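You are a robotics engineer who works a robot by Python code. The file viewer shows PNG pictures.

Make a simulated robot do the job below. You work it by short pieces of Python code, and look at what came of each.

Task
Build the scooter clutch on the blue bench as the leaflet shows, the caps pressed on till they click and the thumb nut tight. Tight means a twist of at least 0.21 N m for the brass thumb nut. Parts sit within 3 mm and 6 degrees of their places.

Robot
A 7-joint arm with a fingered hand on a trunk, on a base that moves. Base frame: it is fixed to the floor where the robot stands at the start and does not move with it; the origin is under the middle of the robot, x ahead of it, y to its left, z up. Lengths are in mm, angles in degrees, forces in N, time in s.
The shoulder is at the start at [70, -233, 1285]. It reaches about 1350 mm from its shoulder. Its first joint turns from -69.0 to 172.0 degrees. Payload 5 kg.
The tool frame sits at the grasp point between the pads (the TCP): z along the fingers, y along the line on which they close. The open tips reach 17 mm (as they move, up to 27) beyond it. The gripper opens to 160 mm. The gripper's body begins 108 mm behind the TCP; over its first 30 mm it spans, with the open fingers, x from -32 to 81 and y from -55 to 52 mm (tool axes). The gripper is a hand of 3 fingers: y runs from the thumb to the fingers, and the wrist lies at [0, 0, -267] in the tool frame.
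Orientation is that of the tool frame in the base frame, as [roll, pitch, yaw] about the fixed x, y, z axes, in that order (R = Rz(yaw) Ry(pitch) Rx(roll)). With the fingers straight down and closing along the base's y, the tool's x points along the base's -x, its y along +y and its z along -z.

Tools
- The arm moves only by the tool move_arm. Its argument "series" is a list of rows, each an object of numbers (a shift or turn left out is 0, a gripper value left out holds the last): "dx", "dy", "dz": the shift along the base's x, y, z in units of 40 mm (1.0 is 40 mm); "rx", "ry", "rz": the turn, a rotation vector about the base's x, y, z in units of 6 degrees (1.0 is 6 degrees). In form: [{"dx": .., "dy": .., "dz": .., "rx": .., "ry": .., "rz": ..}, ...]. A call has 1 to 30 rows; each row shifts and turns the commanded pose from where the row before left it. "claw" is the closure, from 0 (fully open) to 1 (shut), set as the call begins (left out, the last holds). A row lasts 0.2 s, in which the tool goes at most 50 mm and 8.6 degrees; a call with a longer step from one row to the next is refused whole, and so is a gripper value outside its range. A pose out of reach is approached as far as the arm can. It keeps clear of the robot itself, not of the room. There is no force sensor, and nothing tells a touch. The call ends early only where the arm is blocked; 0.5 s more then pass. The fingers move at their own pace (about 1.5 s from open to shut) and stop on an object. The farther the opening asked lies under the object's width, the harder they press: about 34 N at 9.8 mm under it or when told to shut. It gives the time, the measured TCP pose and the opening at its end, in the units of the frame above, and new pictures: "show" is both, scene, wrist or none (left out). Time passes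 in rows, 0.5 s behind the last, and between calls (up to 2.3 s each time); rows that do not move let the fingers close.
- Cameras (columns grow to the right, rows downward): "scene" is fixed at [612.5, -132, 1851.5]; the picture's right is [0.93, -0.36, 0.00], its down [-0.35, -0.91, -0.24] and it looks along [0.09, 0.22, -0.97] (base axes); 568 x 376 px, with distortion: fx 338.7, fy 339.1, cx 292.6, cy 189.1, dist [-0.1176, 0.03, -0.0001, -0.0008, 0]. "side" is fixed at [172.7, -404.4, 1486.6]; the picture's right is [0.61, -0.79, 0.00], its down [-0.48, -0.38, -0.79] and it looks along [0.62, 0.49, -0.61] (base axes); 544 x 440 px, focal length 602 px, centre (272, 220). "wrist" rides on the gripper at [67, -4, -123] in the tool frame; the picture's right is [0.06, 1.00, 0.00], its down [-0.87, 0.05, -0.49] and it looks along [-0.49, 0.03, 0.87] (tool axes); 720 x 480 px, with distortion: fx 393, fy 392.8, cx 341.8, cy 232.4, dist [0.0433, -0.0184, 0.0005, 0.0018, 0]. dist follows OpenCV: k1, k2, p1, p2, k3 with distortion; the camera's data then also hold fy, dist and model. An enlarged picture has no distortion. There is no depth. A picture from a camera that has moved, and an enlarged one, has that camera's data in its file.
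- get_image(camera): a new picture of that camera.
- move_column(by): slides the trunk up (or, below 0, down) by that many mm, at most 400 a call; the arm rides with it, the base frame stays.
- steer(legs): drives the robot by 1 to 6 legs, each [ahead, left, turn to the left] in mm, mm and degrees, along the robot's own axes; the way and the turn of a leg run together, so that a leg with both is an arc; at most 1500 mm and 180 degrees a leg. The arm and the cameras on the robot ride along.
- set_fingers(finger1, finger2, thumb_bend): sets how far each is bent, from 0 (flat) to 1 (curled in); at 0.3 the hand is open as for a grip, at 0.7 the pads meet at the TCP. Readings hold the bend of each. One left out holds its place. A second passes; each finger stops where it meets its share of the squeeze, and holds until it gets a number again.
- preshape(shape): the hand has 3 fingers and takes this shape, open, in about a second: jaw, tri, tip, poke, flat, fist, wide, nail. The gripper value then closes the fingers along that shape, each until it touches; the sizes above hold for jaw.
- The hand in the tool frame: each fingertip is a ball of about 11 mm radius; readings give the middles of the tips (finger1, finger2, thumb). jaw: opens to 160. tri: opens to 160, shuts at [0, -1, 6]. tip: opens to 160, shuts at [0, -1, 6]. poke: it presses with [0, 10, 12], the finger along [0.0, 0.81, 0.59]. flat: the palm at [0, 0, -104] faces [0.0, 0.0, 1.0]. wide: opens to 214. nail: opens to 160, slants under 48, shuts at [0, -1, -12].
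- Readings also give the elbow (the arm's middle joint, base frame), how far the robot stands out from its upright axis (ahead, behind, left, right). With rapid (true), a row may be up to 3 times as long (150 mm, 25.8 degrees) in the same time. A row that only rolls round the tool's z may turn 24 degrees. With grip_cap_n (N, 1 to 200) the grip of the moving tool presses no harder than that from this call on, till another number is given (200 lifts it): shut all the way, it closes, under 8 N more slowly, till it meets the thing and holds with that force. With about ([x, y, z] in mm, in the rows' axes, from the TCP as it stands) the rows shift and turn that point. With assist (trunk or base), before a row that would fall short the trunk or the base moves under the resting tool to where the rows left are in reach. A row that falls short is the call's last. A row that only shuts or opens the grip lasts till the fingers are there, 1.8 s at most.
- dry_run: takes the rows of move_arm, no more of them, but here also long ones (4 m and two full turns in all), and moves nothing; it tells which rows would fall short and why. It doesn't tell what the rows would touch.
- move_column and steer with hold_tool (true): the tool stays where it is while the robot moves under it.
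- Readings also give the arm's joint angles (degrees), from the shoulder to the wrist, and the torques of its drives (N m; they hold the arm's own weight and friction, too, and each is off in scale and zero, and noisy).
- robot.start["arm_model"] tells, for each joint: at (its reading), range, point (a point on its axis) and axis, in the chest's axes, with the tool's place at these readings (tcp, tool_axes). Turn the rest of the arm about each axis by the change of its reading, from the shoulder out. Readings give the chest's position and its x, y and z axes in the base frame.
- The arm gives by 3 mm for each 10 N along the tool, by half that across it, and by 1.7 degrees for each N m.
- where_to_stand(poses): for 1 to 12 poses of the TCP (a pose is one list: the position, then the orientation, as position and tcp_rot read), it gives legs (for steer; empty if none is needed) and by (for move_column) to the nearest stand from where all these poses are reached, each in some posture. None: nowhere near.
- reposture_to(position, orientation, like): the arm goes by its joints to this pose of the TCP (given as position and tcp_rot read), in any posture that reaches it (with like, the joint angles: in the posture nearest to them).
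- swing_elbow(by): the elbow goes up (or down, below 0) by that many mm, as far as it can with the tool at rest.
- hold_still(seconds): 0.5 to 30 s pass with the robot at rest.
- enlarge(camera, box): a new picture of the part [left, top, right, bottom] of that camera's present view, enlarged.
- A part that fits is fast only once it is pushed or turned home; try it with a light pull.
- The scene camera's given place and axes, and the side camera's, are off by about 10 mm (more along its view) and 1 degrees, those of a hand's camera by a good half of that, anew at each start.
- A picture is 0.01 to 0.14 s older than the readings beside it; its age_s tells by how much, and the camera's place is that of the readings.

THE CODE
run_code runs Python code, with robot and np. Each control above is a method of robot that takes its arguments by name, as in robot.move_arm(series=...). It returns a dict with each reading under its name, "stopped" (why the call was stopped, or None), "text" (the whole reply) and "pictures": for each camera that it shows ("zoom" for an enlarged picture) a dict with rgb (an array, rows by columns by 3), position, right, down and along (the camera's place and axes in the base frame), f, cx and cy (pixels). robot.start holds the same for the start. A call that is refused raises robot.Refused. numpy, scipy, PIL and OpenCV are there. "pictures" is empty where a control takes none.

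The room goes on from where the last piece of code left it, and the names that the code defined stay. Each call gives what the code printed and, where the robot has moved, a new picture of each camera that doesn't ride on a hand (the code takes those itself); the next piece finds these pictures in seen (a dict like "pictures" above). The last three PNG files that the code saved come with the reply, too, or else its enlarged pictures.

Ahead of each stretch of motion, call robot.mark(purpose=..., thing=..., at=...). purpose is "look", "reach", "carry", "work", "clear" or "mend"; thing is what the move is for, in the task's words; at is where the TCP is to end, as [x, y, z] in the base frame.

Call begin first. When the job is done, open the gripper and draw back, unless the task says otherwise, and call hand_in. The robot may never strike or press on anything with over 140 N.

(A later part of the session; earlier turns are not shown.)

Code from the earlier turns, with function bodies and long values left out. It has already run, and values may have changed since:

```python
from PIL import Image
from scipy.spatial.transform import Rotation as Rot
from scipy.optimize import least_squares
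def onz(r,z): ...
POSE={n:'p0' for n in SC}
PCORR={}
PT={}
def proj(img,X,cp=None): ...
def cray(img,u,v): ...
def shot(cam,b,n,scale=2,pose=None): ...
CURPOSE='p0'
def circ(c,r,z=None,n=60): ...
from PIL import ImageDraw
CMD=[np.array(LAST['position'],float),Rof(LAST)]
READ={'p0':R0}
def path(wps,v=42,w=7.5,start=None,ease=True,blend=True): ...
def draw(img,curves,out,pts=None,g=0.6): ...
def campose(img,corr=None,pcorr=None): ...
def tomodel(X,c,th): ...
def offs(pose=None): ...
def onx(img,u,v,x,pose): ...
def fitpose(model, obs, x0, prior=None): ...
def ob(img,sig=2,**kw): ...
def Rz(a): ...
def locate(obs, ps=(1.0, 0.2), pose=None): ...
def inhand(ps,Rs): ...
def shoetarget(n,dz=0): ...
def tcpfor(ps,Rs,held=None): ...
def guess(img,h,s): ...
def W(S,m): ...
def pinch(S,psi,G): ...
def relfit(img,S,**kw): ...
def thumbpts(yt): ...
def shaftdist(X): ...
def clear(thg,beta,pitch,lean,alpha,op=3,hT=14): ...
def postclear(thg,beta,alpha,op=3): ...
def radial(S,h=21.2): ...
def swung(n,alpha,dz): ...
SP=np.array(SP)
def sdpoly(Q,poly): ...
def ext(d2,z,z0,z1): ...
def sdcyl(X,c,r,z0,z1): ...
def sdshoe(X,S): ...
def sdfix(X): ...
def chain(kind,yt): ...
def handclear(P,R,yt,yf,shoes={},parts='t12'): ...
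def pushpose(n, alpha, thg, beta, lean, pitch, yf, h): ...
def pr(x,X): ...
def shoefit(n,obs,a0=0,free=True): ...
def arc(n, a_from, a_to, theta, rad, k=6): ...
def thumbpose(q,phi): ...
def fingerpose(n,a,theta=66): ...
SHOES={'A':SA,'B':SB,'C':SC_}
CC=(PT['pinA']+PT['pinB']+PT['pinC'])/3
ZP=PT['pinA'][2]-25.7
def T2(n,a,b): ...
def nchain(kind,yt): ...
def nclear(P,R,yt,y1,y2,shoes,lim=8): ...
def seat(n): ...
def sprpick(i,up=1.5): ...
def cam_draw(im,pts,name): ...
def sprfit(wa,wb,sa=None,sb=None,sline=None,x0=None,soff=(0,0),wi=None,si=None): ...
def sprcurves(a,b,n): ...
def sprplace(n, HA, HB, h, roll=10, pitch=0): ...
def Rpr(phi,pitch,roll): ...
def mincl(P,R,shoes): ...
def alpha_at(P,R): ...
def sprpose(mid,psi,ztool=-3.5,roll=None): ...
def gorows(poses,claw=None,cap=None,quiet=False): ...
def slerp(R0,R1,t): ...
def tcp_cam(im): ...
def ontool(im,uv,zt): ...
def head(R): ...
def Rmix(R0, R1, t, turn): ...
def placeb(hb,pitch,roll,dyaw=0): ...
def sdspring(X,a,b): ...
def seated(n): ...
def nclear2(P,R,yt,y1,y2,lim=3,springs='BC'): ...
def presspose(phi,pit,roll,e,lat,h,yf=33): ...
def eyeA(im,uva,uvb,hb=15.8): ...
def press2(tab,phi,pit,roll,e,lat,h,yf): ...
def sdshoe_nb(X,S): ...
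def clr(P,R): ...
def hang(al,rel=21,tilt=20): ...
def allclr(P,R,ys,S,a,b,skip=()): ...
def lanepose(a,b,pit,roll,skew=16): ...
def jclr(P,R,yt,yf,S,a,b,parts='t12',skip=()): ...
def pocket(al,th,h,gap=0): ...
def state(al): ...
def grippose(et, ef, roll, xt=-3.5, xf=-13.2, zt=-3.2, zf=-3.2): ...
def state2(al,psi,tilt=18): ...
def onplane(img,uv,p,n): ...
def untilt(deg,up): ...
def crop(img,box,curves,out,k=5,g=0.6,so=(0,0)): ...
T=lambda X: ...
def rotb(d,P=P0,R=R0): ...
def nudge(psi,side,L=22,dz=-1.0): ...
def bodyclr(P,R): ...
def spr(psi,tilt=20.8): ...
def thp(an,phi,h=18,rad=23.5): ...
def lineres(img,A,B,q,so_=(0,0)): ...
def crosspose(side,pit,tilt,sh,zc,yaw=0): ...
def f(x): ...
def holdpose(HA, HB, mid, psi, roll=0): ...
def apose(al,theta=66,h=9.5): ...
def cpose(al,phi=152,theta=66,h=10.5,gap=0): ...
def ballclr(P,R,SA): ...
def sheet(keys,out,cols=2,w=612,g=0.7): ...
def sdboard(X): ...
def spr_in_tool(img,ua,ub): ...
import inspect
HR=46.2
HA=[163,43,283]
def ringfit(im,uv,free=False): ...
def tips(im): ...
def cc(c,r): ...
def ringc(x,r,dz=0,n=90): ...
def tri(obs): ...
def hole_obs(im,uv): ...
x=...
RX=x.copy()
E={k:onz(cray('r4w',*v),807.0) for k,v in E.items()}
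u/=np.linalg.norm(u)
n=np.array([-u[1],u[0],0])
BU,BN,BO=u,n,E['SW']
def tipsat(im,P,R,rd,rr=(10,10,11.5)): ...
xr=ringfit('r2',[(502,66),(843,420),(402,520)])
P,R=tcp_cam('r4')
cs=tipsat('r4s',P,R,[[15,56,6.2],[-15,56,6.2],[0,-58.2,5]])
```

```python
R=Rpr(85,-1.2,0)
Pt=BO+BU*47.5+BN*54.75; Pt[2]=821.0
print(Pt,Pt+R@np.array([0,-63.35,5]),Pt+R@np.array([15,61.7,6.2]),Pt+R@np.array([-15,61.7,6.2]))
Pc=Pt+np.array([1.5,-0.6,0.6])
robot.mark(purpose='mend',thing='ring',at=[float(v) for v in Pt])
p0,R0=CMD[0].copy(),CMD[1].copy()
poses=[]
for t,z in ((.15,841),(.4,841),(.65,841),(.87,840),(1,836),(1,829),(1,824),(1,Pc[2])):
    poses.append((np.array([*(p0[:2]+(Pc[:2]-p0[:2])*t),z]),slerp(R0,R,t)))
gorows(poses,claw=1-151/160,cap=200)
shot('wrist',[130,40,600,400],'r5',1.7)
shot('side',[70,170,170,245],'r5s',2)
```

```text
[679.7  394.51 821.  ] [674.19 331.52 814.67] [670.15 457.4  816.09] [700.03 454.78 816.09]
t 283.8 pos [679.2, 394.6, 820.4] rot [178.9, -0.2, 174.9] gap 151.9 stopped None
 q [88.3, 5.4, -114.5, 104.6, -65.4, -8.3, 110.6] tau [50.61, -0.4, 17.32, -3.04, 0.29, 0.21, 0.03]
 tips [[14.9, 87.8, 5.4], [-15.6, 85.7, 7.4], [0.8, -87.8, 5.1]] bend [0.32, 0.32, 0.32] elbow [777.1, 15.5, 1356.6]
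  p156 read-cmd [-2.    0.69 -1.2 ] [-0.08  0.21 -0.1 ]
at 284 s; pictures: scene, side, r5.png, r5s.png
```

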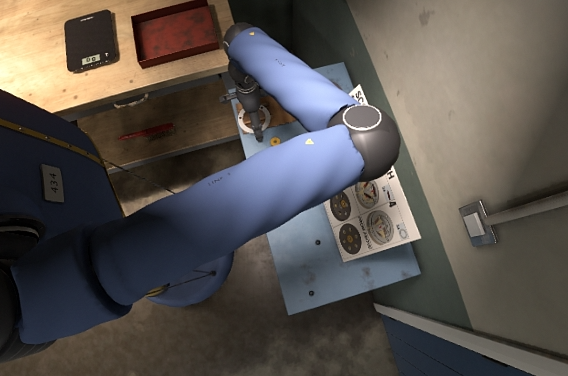

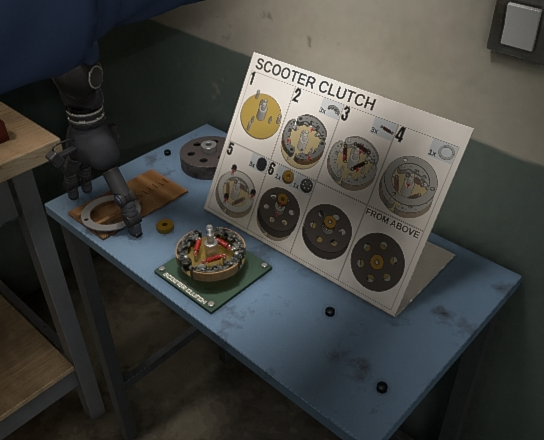

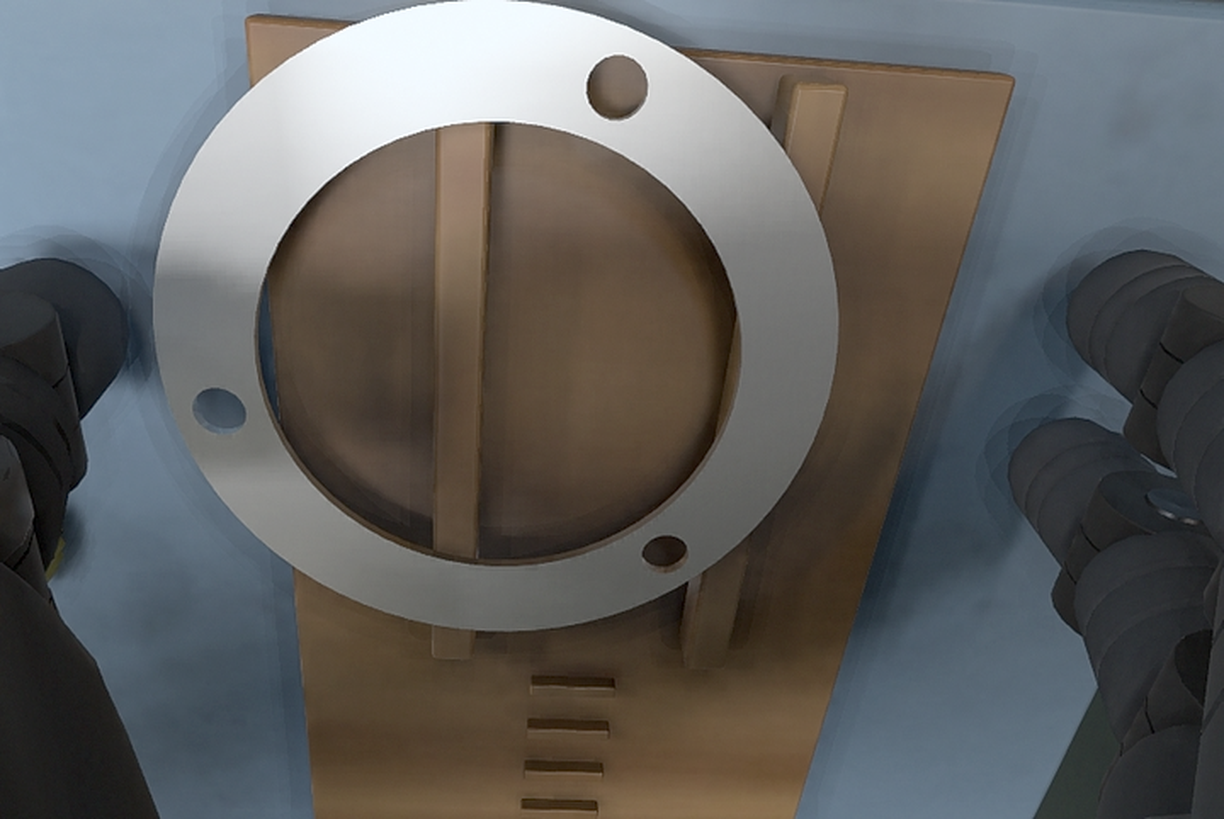

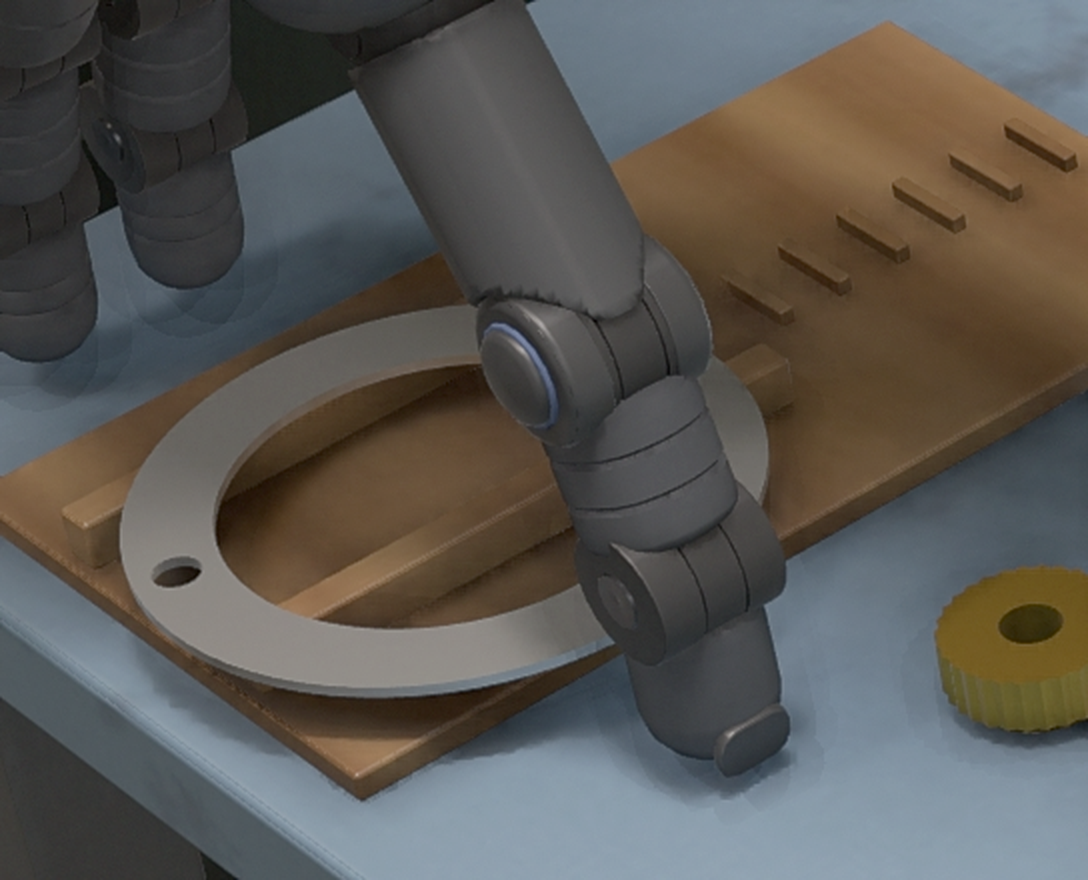

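```python
def bun(X): return np.round([(X-BO)@BU,(X-BO)@BN,X[2]],1)
def ringpts(x):
    for k,a in zip(('ringh1','ringh2','ringh3'),HA): PT[k]=np.array([x[0]+HR*np.cos(np.radians(a+x[3])),x[1]+HR*np.sin(np.radians(a+x[3])),819.2])
ringpts(RX); PT['bSW']=BO.copy(); PT['bNW']=BO+BN*113.3
x=ringfit('r5',[(617,87),(665,553),(219,411)])
locate(ob('r5',1.5,ringh1=(617,87),ringh2=(665,553),ringh3=(219,411))+ob('r5',3,bSW=(247,17),bNW=(1015,78)))
P,R=tcp_cam('r5'); print('tcp',bun(P))
for t in ([0,-63.35,5],[15,61.7,6.2],[-15,61.7,6.2]): print(bun(P+R@np.array(t)))
for uv in ((247,17),(294,572),(312,810),(1015,78),(900,445),(800,812)): print(uv,bun(onz(cray('r5',*uv),807)))
cs=tipsat('r5s',P,R,[[15,86.7,6.2],[-15,86.7,6.2],[0,-88,5]])
draw('r5s',cs+[ringc(RX,54)],'v1.png')
```

```text
r5 ring [678.95 379.95 819.02  -5.8 ] res [-0.08 -0.12 -0.09  0.22  0.18 -0.05] in tool [ -0.28 -14.45   1.22] tcp [679.95 394.34 820.52]
locate [-0.51 -1.96 -0.06  0.02 -0.06 -0.08] res [ 0.02 -0.56 -0.25  0.22 -0.56 -0.24  0.78  0.97 -0.01  0.17]
true-cmd (array([-2.51, -1.27, -1.26]), array([-0.06,  0.15, -0.18]))
tcp [ 47.4  52.6 820.5]
[ 47.2 -10.6 814.2]
[ 32.6 114.5 815.5]
[ 62.6 114.4 815.4]
(247, 17) [ -0.4  -0.3 807. ]
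(294, 572) [ 99.1  -0.7 807. ]
(312, 810) [169.2  -1.5 807. ]
(1015, 78) [ -0.1 113.3 807. ]
(900, 445) [ 63.8 112.3 807. ]
(800, 812) [165.6 114.4 807. ]
at 284 s; pictures: v1.png
```

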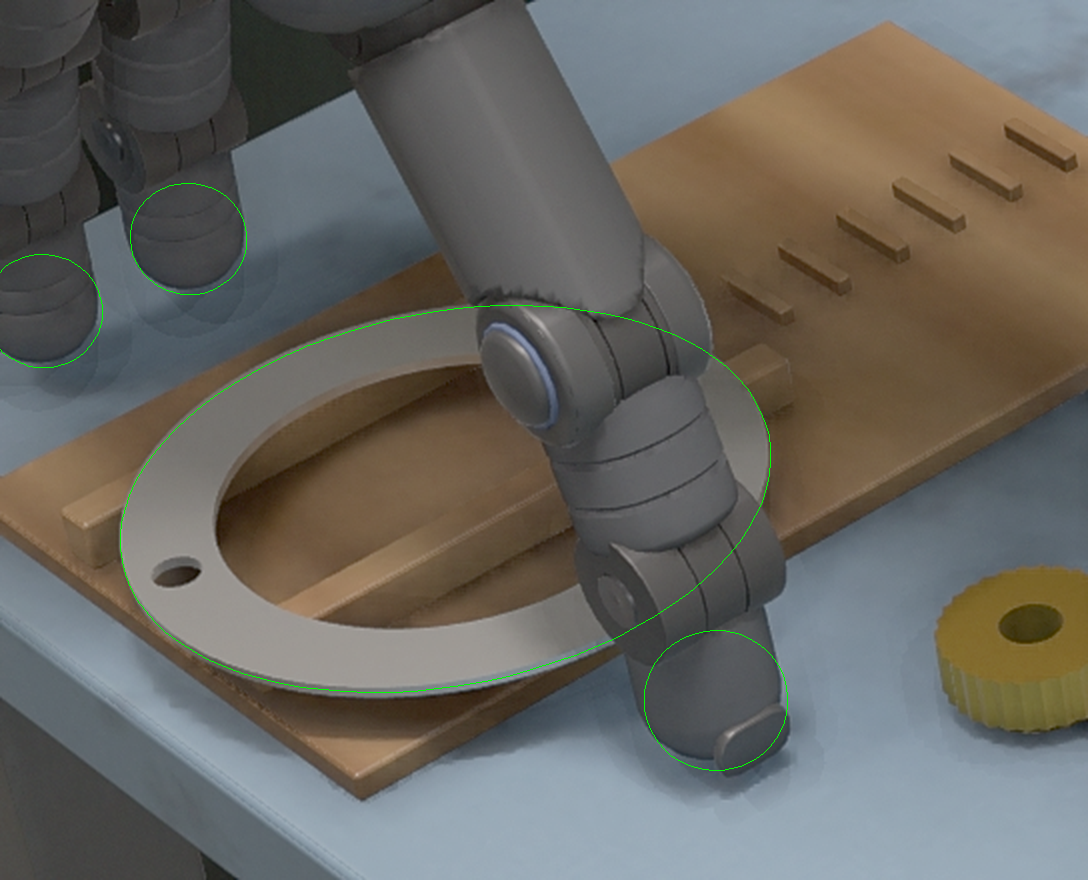

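```python
p0=CMD[0].copy()
gorows([(p0+BN*1.0,CMD[1]),(p0+BN*2.0,CMD[1])]+[(p0+BN*2.0,CMD[1])]*4,claw=1-101/160,cap=4)
shot('wrist',[130,40,600,400],'r6',1.7)
shot('side',[70,170,170,245],'r6s',2)
```

```text
t 285.5 pos [679.0, 397.2, 819.8] rot [178.8, -0.1, 174.9] gap 104.6 stopped None
 q [88.3, 5.2, -114.4, 104.4, -65.4, -8.2, 110.5] tau [50.4, -0.31, 16.35, -3.13, -0.03, 0.36, -0.05]
 tips [[14.4, 60.1, 6.8], [-14.8, 60.7, 6.7], [0.1, -65.8, 5.5]] bend [0.45, 0.45, 0.43] elbow [777.4, 13.5, 1354.7]
  p157 read-cmd [-2.38  1.3  -1.8 ] [ 0.01  0.1  -0.1 ]
at 285 s; pictures: scene, side, r6.png, r6s.png
```

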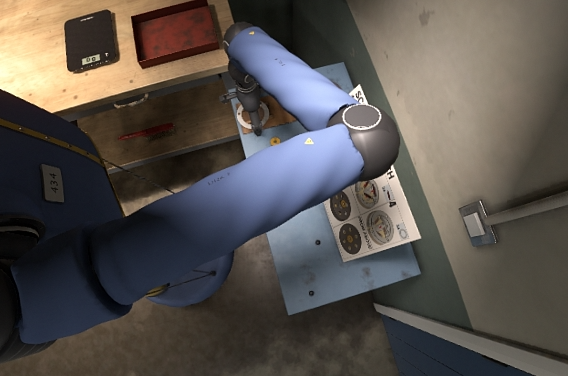

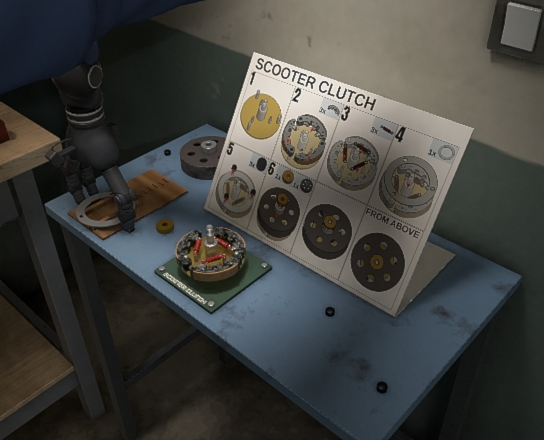

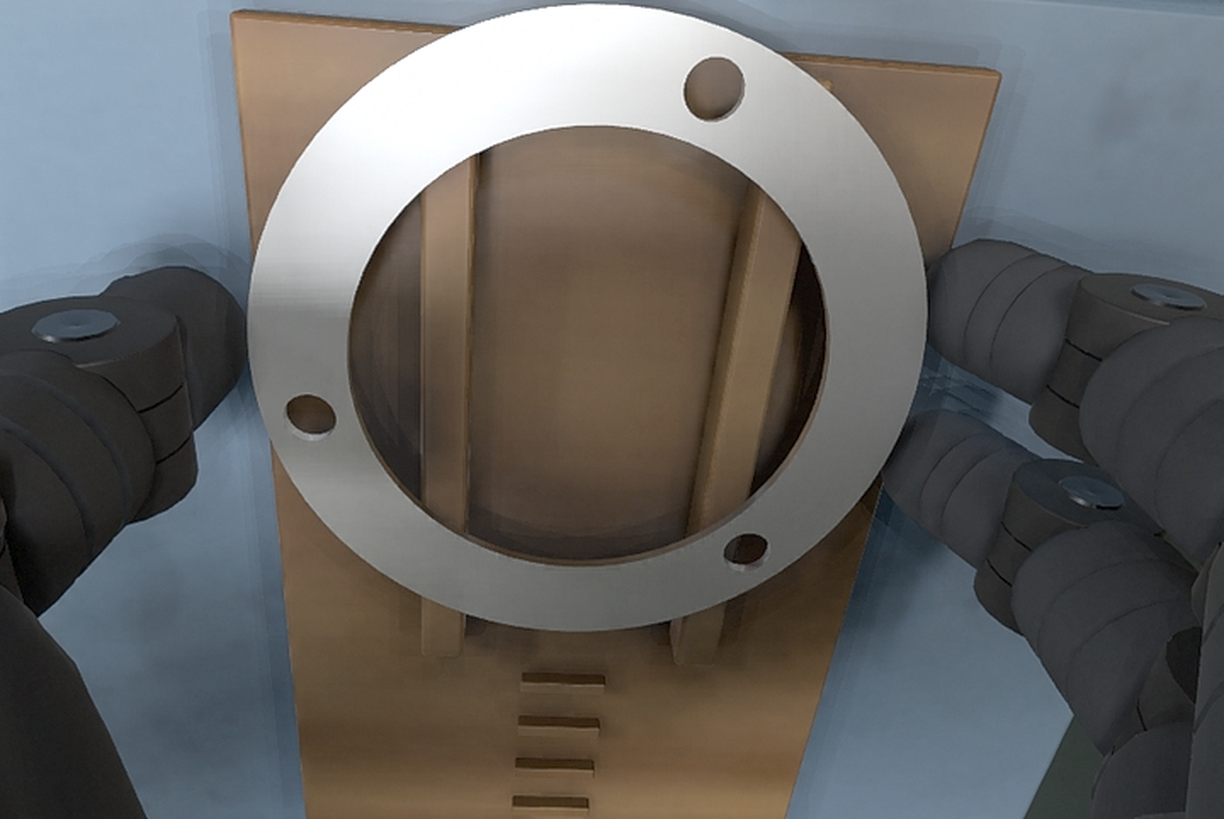

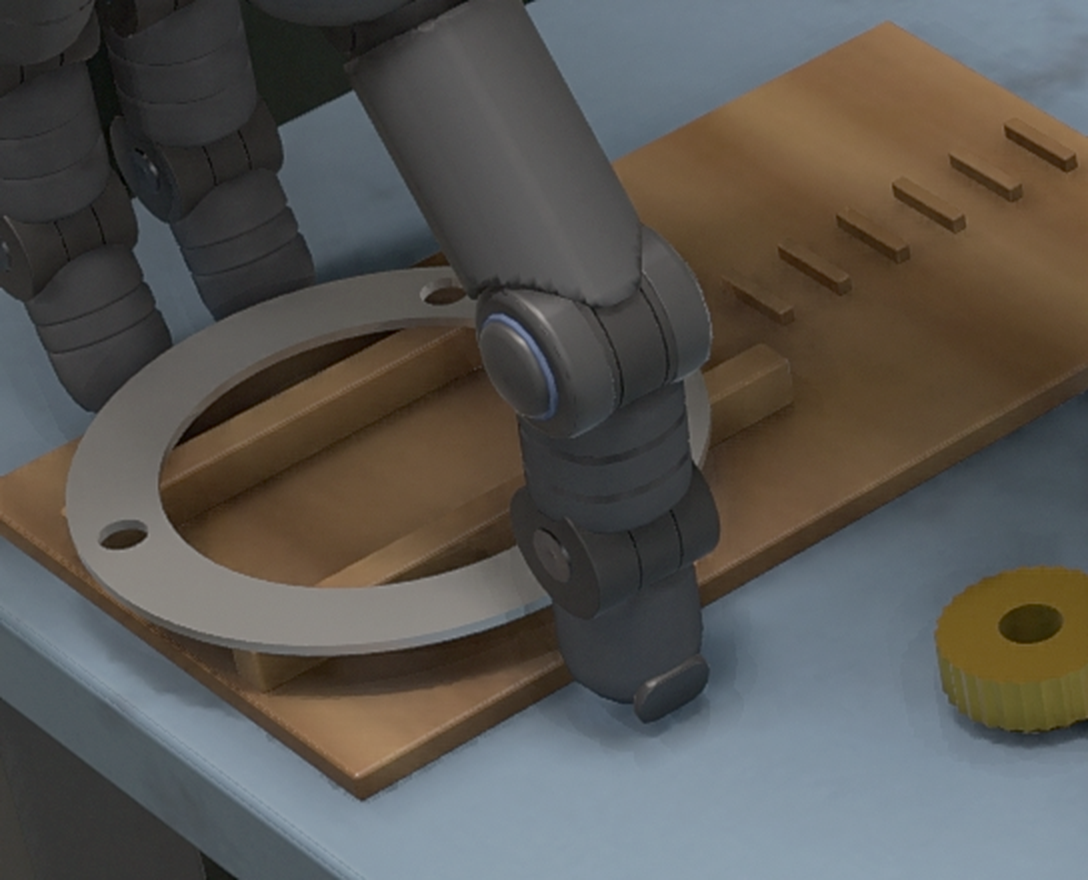

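```python
locate(ob('r6',1.5,bSW=(232,12),bNW=(1001,73)),ps=(0.7,0.15))
x=ringfit('r6',[(714,89),(746,551),(310,416)],free=True)
P,R=tcp_cam('r6'); print('tcp',bun(P),'ring',bun(x[:3]))
for t in READ[CURPOSE]['fingertips']: print(bun(P+R@np.array(t)))
```

```text
locate [ 0.59 -0.62  0.12 -0.01 -0.    0.  ] res [-0.18  0.06 -0.07  0.19]
true-cmd (array([-1.79,  0.68, -1.68]), array([-0. ,  0.1, -0.1]))
r6 ring [680.21 394.66 818.6   -4.76   0.05   0.15] res [0. 0. 0. 0. 0. 0.] in tool [ 0.21 -0.75  1.98] tcp [680.48 395.34 820.59]
tcp [ 48.2  55.7 820.6] ring [ 48.   54.9 818.6]
[ 33.9 115.9 815.1]
[ 63.1 116.5 815.1]
[ 48.  -10.  813.7]
at 285 s; pictures: none, as the robot has not moved
```

```python
robot.mark(purpose='carry',thing='ring',at=[687.0,133.5,866.0])
p0=CMD[0].copy()
gorows([(p0+[0,0,dz],CMD[1]) for dz in (1.5,4,9,14)])
shot('wrist',[130,40,600,400],'r7',1.7)
shot('side',[70,170,170,245],'r7s',2)
```

```text
t 286.6 pos [681.4, 396.2, 834.7] rot [178.8, -0.1, 175.0] gap 99.0 stopped None
 q [89.1, 5.5, -113.6, 105.2, -66.3, -7.6, 111.1] tau [49.55, -1.7, 17.21, -3.91, 0.12, 0.38, -0.04]
 tips [[14.4, 58.2, 6.0], [-15.4, 58.7, 6.5], [0.2, -66.0, 4.8]] bend [0.46, 0.46, 0.44] elbow [777.4, 14.2, 1363.0]
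  p158 read-cmd [ 0.02  0.3  -0.9 ] [ 0.01  0.1  -0.  ]
at 287 s; pictures: scene, side, r7.png, r7s.png
```

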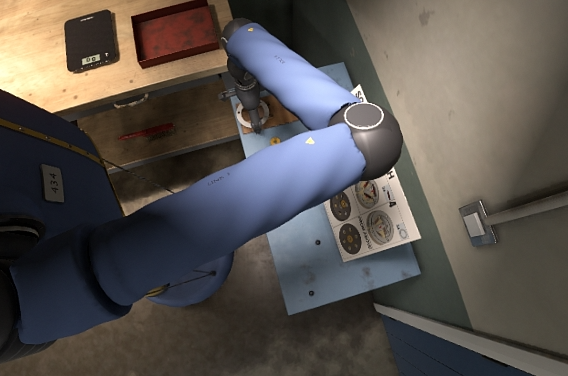

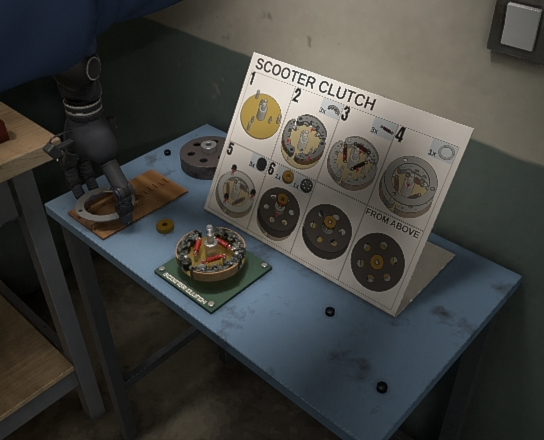

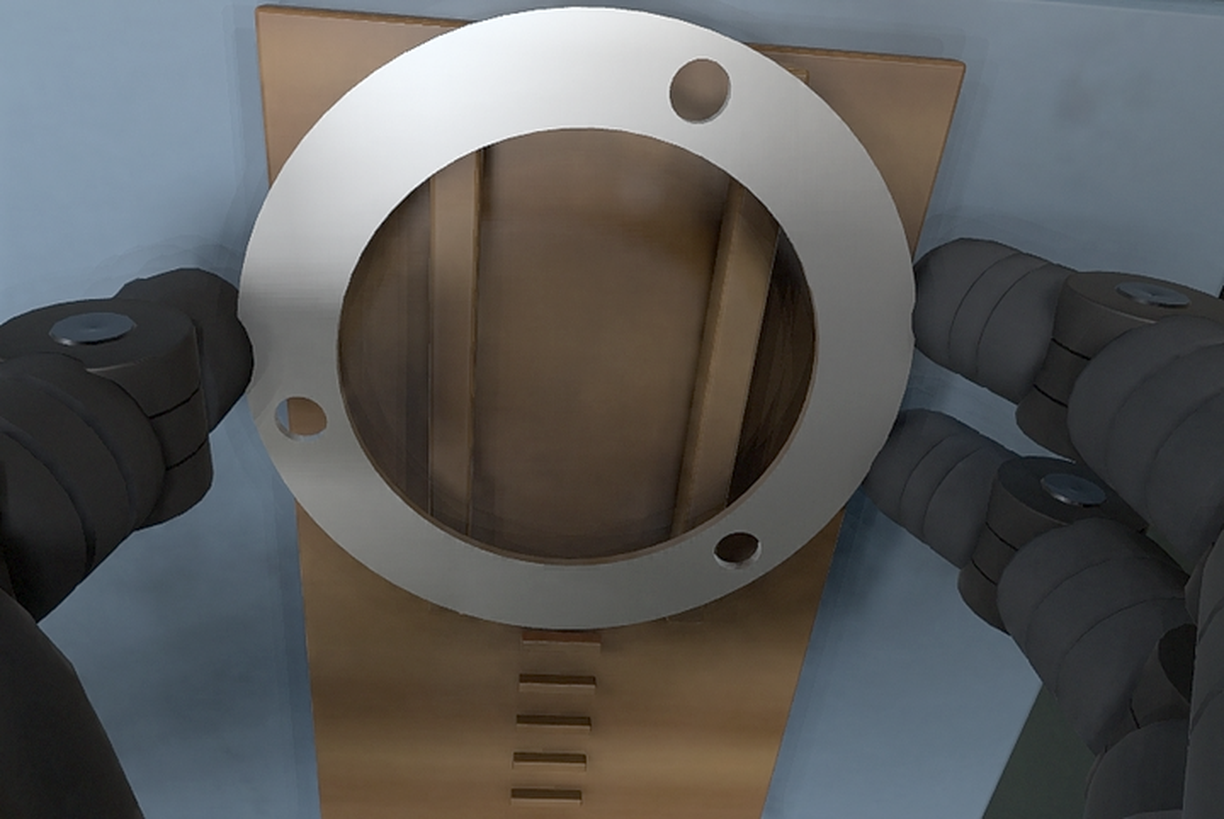

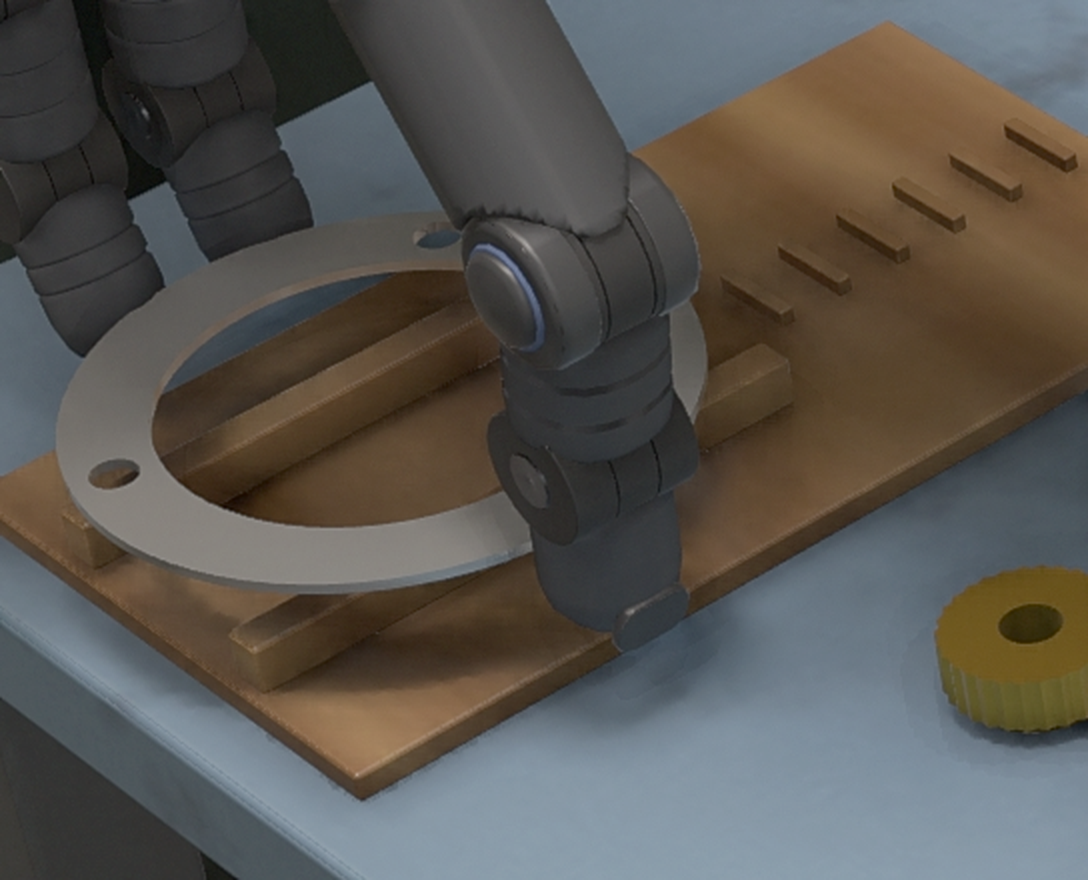

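```python
def ringtool(im,uv):
    P,R=tcp_cam(im)
    def X(x):
        Rr_=Rot.from_rotvec([x[4],x[5],0],degrees=True).as_matrix()
        return np.array([x[:3]+Rr_@np.array([HR*np.cos(np.radians(a+x[3])),HR*np.sin(np.radians(a+x[3])),0]) for a in HA])
    s=least_squares(lambda x:np.concatenate([proj(im,p)-q for p,q in zip(X(x),uv)]),np.array([P[0],P[1],P[2]-3,0,0,0]))
    H=(X(s.x)-P)@R; c=H.mean(0); nrm=np.cross(H[1]-H[0],H[2]-H[0]); nrm/=np.linalg.norm(nrm); nrm*=np.sign(nrm[2])
    zf=lambda x_,y_: c[2]-(nrm[0]*(x_-c[0])+nrm[1]*(y_-c[1]))/nrm[2]
    print(im,'world',s.x,'\n holes in tool',H.round(2).tolist(),'centre',c,'top z at thumb/f1/f2',np.round([zf(0,-55),zf(13,51),zf(-13,51)],2))
    return H
H6=ringtool('r6',[(714,89),(746,551),(310,416)])
H7=ringtool('r7',[(699,90),(737,549),(300,418)])
print(SHOES)
draw('r7',tips('r7'),'v1.png')
```

```text
r6 world [680.21 394.66 818.6   -4.76   0.05   0.15] 
 holes in tool [[44.47, 12.5, 2.2], [-33.39, 30.95, 2.65], [-10.45, -45.69, 1.09]] centre [ 0.21 -0.75  1.98] top z at thumb/f1/f2 [0.89 3.01 3.04]
r7 world [679.42 392.66 833.65  -4.31   0.23   0.99] 
 holes in tool [[44.16, 10.34, 1.51], [-33.58, 29.25, 3.09], [-11.11, -47.53, 1.32]] centre [-0.18 -2.65  1.97] top z at thumb/f1/f2 [1.01 2.75 3.16]
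{'A': (array([687.57, 133.79, 851.91]), array([[-0.96, -0.27, -0.  ],
       [ 0.27, -0.96,  0.01],
       [-0.01,  0.01,  1.  ]])), 'B': (array([686.52, 133.75, 851.83]), array([[ 0.23,  0.97, -0.01],
       [-0.97,  0.23, -0.01],
       [-0.  ,  0.01,  1.  ]])), 'C': (array([685.21, 135.53, 851.88]), array([[ 0.77, -0.64,  0.02],
       [ 0.64,  0.77,  0.  ],
       [-0.02,  0.01,  1.  ]]))}
at 287 s; pictures: v1.png
```

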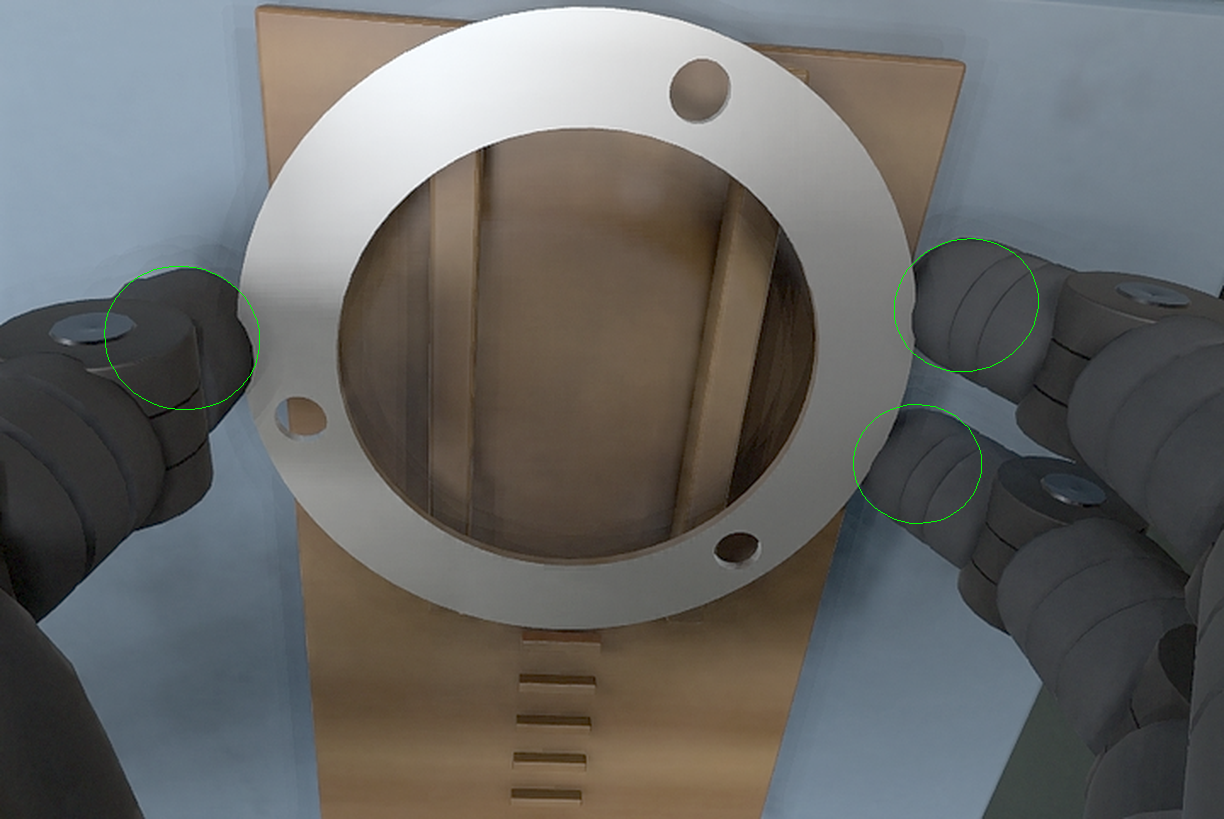

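```python
PINS=np.array([PT['pinA'],PT['pinC'],PT['pinB']])  # holes 163,43,283
def ringplace(H,pitch,roll,hc):
    # tool pose that puts the holes over the pins, ring centre top at ZP+hc
    def f(x):
        R=Rpr(x[2],pitch,roll); X=np.array([x[0],x[1],0])+H@R.T
        return (X[:,:2]-PINS[:,:2]).ravel()
    s=least_squares(f,[CC[0],CC[1],89.]); R=Rpr(s.x[2],pitch,roll); P=np.array([s.x[0],s.x[1],0.]); P[2]=ZP+hc-(H@R.T)[:,2].mean()
    return P,R,s.x[2],s.fun
TIP=np.array([[15,58.4,6.2],[-15,58.6,6.2],[0,-65.5,5]])
def ringinfo(H,P,R):
    X=P+H@R.T; c=X.mean(0); n=np.cross(X[1]-X[0],X[2]-X[0]); n/=np.linalg.norm(n); n*=np.sign(n[2]); a=np.cross(n,[0,1,0]); a/=np.linalg.norm(a); b=np.cross(n,a)
    rim=np.array([c+r*(a*np.cos(q)+b*np.sin(q))-2.1*n for q in np.linspace(0,6.283,120) for r in (39,46,54)])
    cl=min(sdshoe(rim,SHOES[k]).min() for k in 'ABC')
    T=P+TIP@R.T; bc=np.min([sdshoe(T,SHOES[k]) for k in 'ABC']+[sdfix(T)['plate']],0)-[10,10,11.5]
    return (PINS[:,2]-(X[:,2]-2.1)).round(1),round(cl,1),bc.round(1),round(np.degrees(np.arccos(n[2])),1)
for pitch in (-1.2,-4,-6,-8):
  for roll in (-4,-2,0,2,4):
    for hc in np.arange(34,18,-.25):
        P,R,ph,res=ringplace(H7,pitch,roll,hc); e,cl,bc,t=ringinfo(H7,P,R)
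        if cl<0 or bc.min()<0: break
    print(pitch,roll,hc,'eng A,C,B',e,'ring clr',cl,'balls',bc,'tilt',t,round(ph,1))
print(res)
```

```text
-1.2 -4 31.5 eng A,C,B [-1.3 -5.6 -4.1] ring clr 8.2 balls [ 0.5  2.8 -0.1] tilt 3.1 89.3
-1.2 -2 31.5 eng A,C,B [-2.9 -4.4 -3.7] ring clr 9.4 balls [ 1.   2.3 -0.1] tilt 1.1 89.4
-1.2 0 31.5 eng A,C,B [-4.4 -3.2 -3.3] ring clr 10.2 balls [ 1.5  1.8 -0.1] tilt 0.9 89.4
-1.2 2 31.5 eng A,C,B [-6.  -2.1 -3. ] ring clr 8.8 balls [ 2.   1.3 -0.1] tilt 2.9 89.4
-1.2 4 31.5 eng A,C,B [-7.5 -0.9 -2.6] ring clr 6.9 balls [ 2.5  0.8 -0.1] tilt 4.9 89.4
-4 -4 34.0 eng A,C,B [-4.5 -9.6 -4.4] ring clr 9.9 balls [ 5.7  7.9 -0.7] tilt 4.3 89.2
-4 -2 34.0 eng A,C,B [-6.  -8.5 -4. ] ring clr 11.1 balls [ 6.2  7.4 -0.7] tilt 3.1 89.3
-4 0 34.0 eng A,C,B [-7.6 -7.3 -3.7] ring clr 11.2 balls [ 6.7  6.9 -0.7] tilt 3.1 89.3
-4 2 34.0 eng A,C,B [-9.1 -6.1 -3.3] ring clr 10.1 balls [ 7.2  6.5 -0.7] tilt 4.1 89.4
-4 4 34.0 eng A,C,B [-10.7  -5.   -2.9] ring clr 8.7 balls [ 7.7  6.  -0.7] tilt 5.7 89.4
-6 -4 34.0 eng A,C,B [ -4.9 -10.7  -2.9] ring clr 8.6 balls [ 7.8 10.  -2.6] tilt 5.8 89.1
-6 -2 34.0 eng A,C,B [-6.5 -9.6 -2.5] ring clr 9.3 balls [ 8.3  9.5 -2.6] tilt 5.1 89.2
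-6 0 34.0 eng A,C,B [-8.  -8.4 -2.1] ring clr 9.4 balls [ 8.8  9.  -2.6] tilt 5.0 89.3
-6 2 34.0 eng A,C,B [-9.6 -7.2 -1.7] ring clr 8.7 balls [ 9.3  8.5 -2.6] tilt 5.7 89.4
-6 4 34.0 eng A,C,B [-11.1  -6.1  -1.3] ring clr 7.5 balls [ 9.8  8.  -2.6] tilt 7.0 89.5
-8 -4 34.0 eng A,C,B [ -5.4 -11.8  -1.3] ring clr 7.0 balls [ 9.8 12.  -4.3] tilt 7.6 89.1
-8 -2 34.0 eng A,C,B [ -6.9 -10.7  -0.9] ring clr 7.5 balls [10.3 11.5 -4.3] tilt 7.0 89.2
-8 0 34.0 eng A,C,B [-8.5 -9.5 -0.5] ring clr 7.5 balls [10.8 11.  -4.3] tilt 7.0 89.3
-8 2 34.0 eng A,C,B [-10.   -8.4  -0.2] ring clr 7.1 balls [11.4 10.5 -4.3] tilt 7.5 89.4
-8 4 34.0 eng A,C,B [-11.6  -7.2   0.2] ring clr 6.1 balls [11.9 10.  -4.3] tilt 8.5 89.5
[ 0.25 -0.3  -0.02 -0.14 -0.23  0.45]
at 287 s; pictures: none, as the robot has not moved
```

```python
P,R,ph,res=ringplace(H7,-1.2,0,28)
im=Image.new('RGB',(1000,1000),'white'); d=ImageDraw.Draw(im)
px=lambda X:[(500+6*(p[0]-CC[0]),500-6*(p[1]-CC[1])) for p in X]
for k in 'ABC':
    S=SHOES[k]; Q=np.c_[SP,np.zeros(len(SP))]@S[1].T+S[0]; d.polygon(px(Q),outline='black',fill=(200,200,200))
    rr=np.hypot(*(Q[:,:2]-CC[:2]).T); aa=np.degrees(np.arctan2(Q[:,1]-CC[1],Q[:,0]-CC[0]))%360
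    print(k,[(int(a),round(r,1)) for a,r in zip(aa,rr) if r>52])
for r in (54,38.5): d.line(px(circ([CC[0],CC[1],0],r)),fill='blue')
for t,r in zip(P+TIP@R.T,(10,10,11.5)): d.line(px(circ(t,r)),fill='red')
for p in PINS: d.line(px(circ(p,3.6)),fill='green')
im.save('v1.png')
shot('side',[172,218,252,288],'c0s',2)
print([n for n in POSE if POSE[n] in ('p146','p147','p148')])
```

```text
A [(163, np.float64(54.4)), (167, np.float64(53.9)), (170, np.float64(52.3)), (63, np.float64(54.4)), (67, np.float64(56.7)), (73, np.float64(57.8)), (79, np.float64(58.8)), (87, np.float64(58.9)), (95, np.float64(58.8)), (103, np.float64(58.8)), (111, np.float64(58.6)), (119, np.float64(58.3)), (127, np.float64(58.0)), (135, np.float64(57.5)), (143, np.float64(56.9)), (150, np.float64(56.2)), (158, np.float64(54.6))]
B [(282, np.float64(54.3)), (285, np.float64(53.8)), (288, np.float64(52.2)), (182, np.float64(54.7)), (186, np.float64(57.0)), (192, np.float64(58.0)), (198, np.float64(59.1)), (206, np.float64(59.1)), (214, np.float64(59.0)), (222, np.float64(59.0)), (230, np.float64(58.8)), (238, np.float64(58.5)), (246, np.float64(58.1)), (254, np.float64(57.6)), (262, np.float64(56.9)), (269, np.float64(56.2)), (277, np.float64(54.6))]
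C [(42, np.float64(54.5)), (46, np.float64(54.2)), (49, np.float64(52.8)), (303, np.float64(53.5)), (309, np.float64(54.6)), (316, np.float64(55.7)), (324, np.float64(55.8)), (332, np.float64(55.9)), (341, np.float64(56.0)), (349, np.float64(56.1)), (357, np.float64(56.2)), (6, np.float64(56.2)), (14, np.float64(56.1)), (22, np.float64(55.9)), (29, np.float64(55.6)), (37, np.float64(54.5))]
['r79', 'r80', 'r81', 'r82', 'r83']
at 287 s; pictures: v1.png, c0s.png
```

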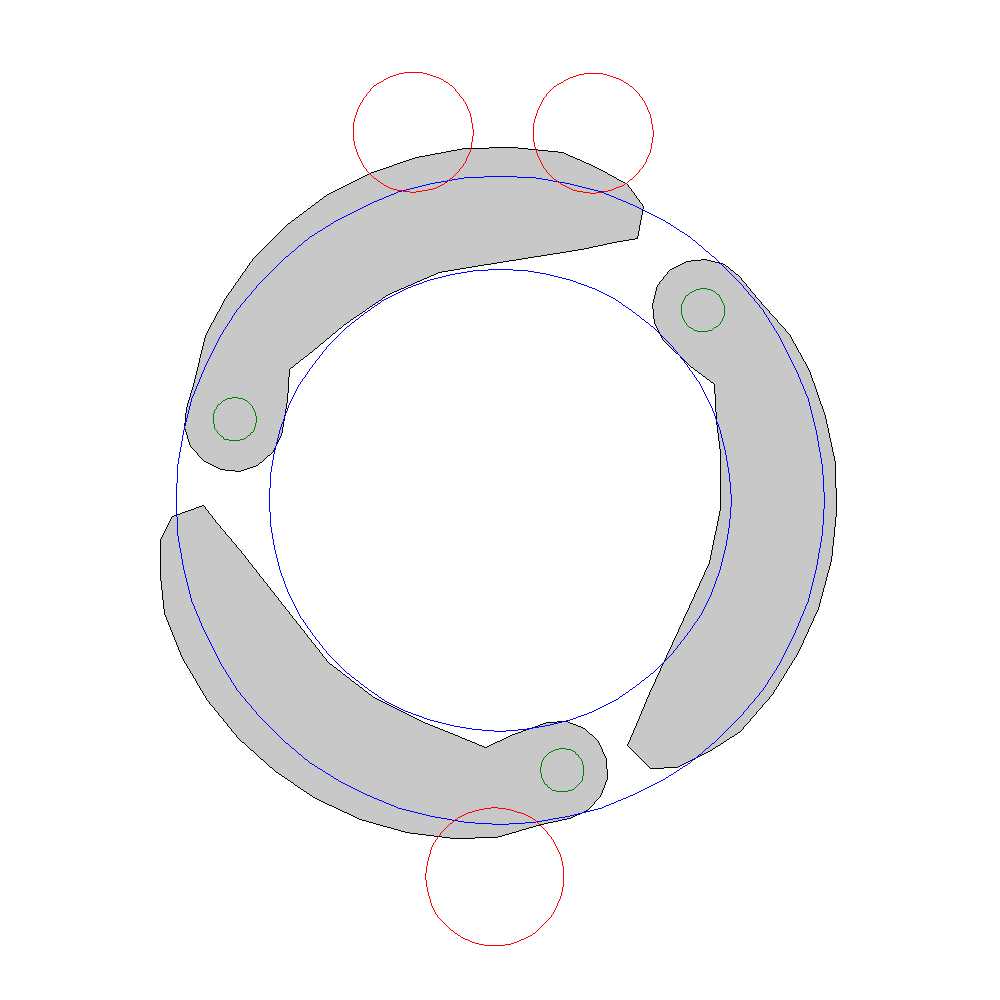

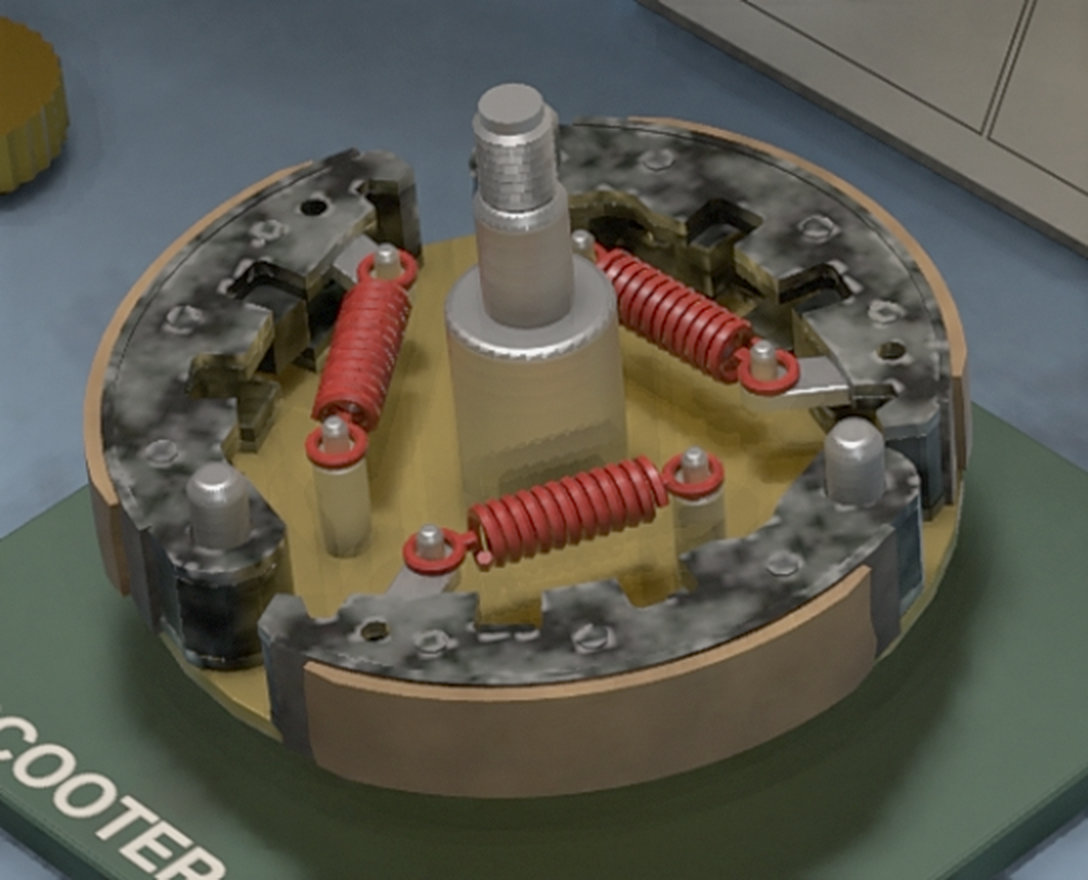

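```python
P,R,ph,res=ringplace(H7,-1.2,-0.9,35); print(P,ph,ringinfo(H7,P,R))
Pc=P+np.array([1.5,-0.5,1.0])
R0=CMD[1]
wps=[((682,388,862),slerp(R0,R,.1)),((683,350,897),slerp(R0,R,.3)),((685,300,918),slerp(R0,R,.55)),((686.5,240,925),slerp(R0,R,.8)),((Pc[0],175,924),R),((Pc[0],Pc[1]+14,917),R),((Pc[0],Pc[1]+2,900),R),(Pc,R)]
ps=path(wps,v=40); print(len(ps)); print(np.round([p for p,_ in ps]))
robot.mark(purpose='carry',thing='ring',at=[float(P[0]),float(P[1]),863.0])
gorows(ps)
shot('wrist',[130,40,600,400],'r8',1.7)
shot('side',[172,218,252,288],'r8s',2)
```

```text
[687.02 136.14 871.05] 89.35203239269762 (array([-7.2, -7.3, -7. ]), np.float64(13.3), array([4.6, 5.3, 2.9]), np.float64(0.1))
11
[[682. 391. 853.]
 [683. 369. 880.]
 [683. 341. 901.]
 [685. 308. 915.]
 [686. 273. 921.]
 [687. 237. 925.]
 [688. 202. 924.]
 [689. 166. 922.]
 [689. 139. 902.]
 [689. 136. 881.]
 [689. 136. 872.]]
t 289.4 pos [688.3, 136.2, 871.2] rot [178.8, 0.9, 179.4] gap 99.0 stopped None
 q [94.9, 32.5, -118.8, 125.5, -65.1, -12.6, 97.6] tau [45.38, -1.07, 15.43, -2.36, 0.08, 0.26, 0.04]
 tips [[14.4, 58.2, 6.0], [-15.4, 58.7, 6.5], [0.2, -66.0, 4.8]] bend [0.46, 0.46, 0.44] elbow [744.3, -251.5, 1409.9]
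  p159 read-cmd [-0.22  0.56 -0.85] [-0.   -0.    0.05]
at 289 s; pictures: scene, side, r8.png, r8s.png
```

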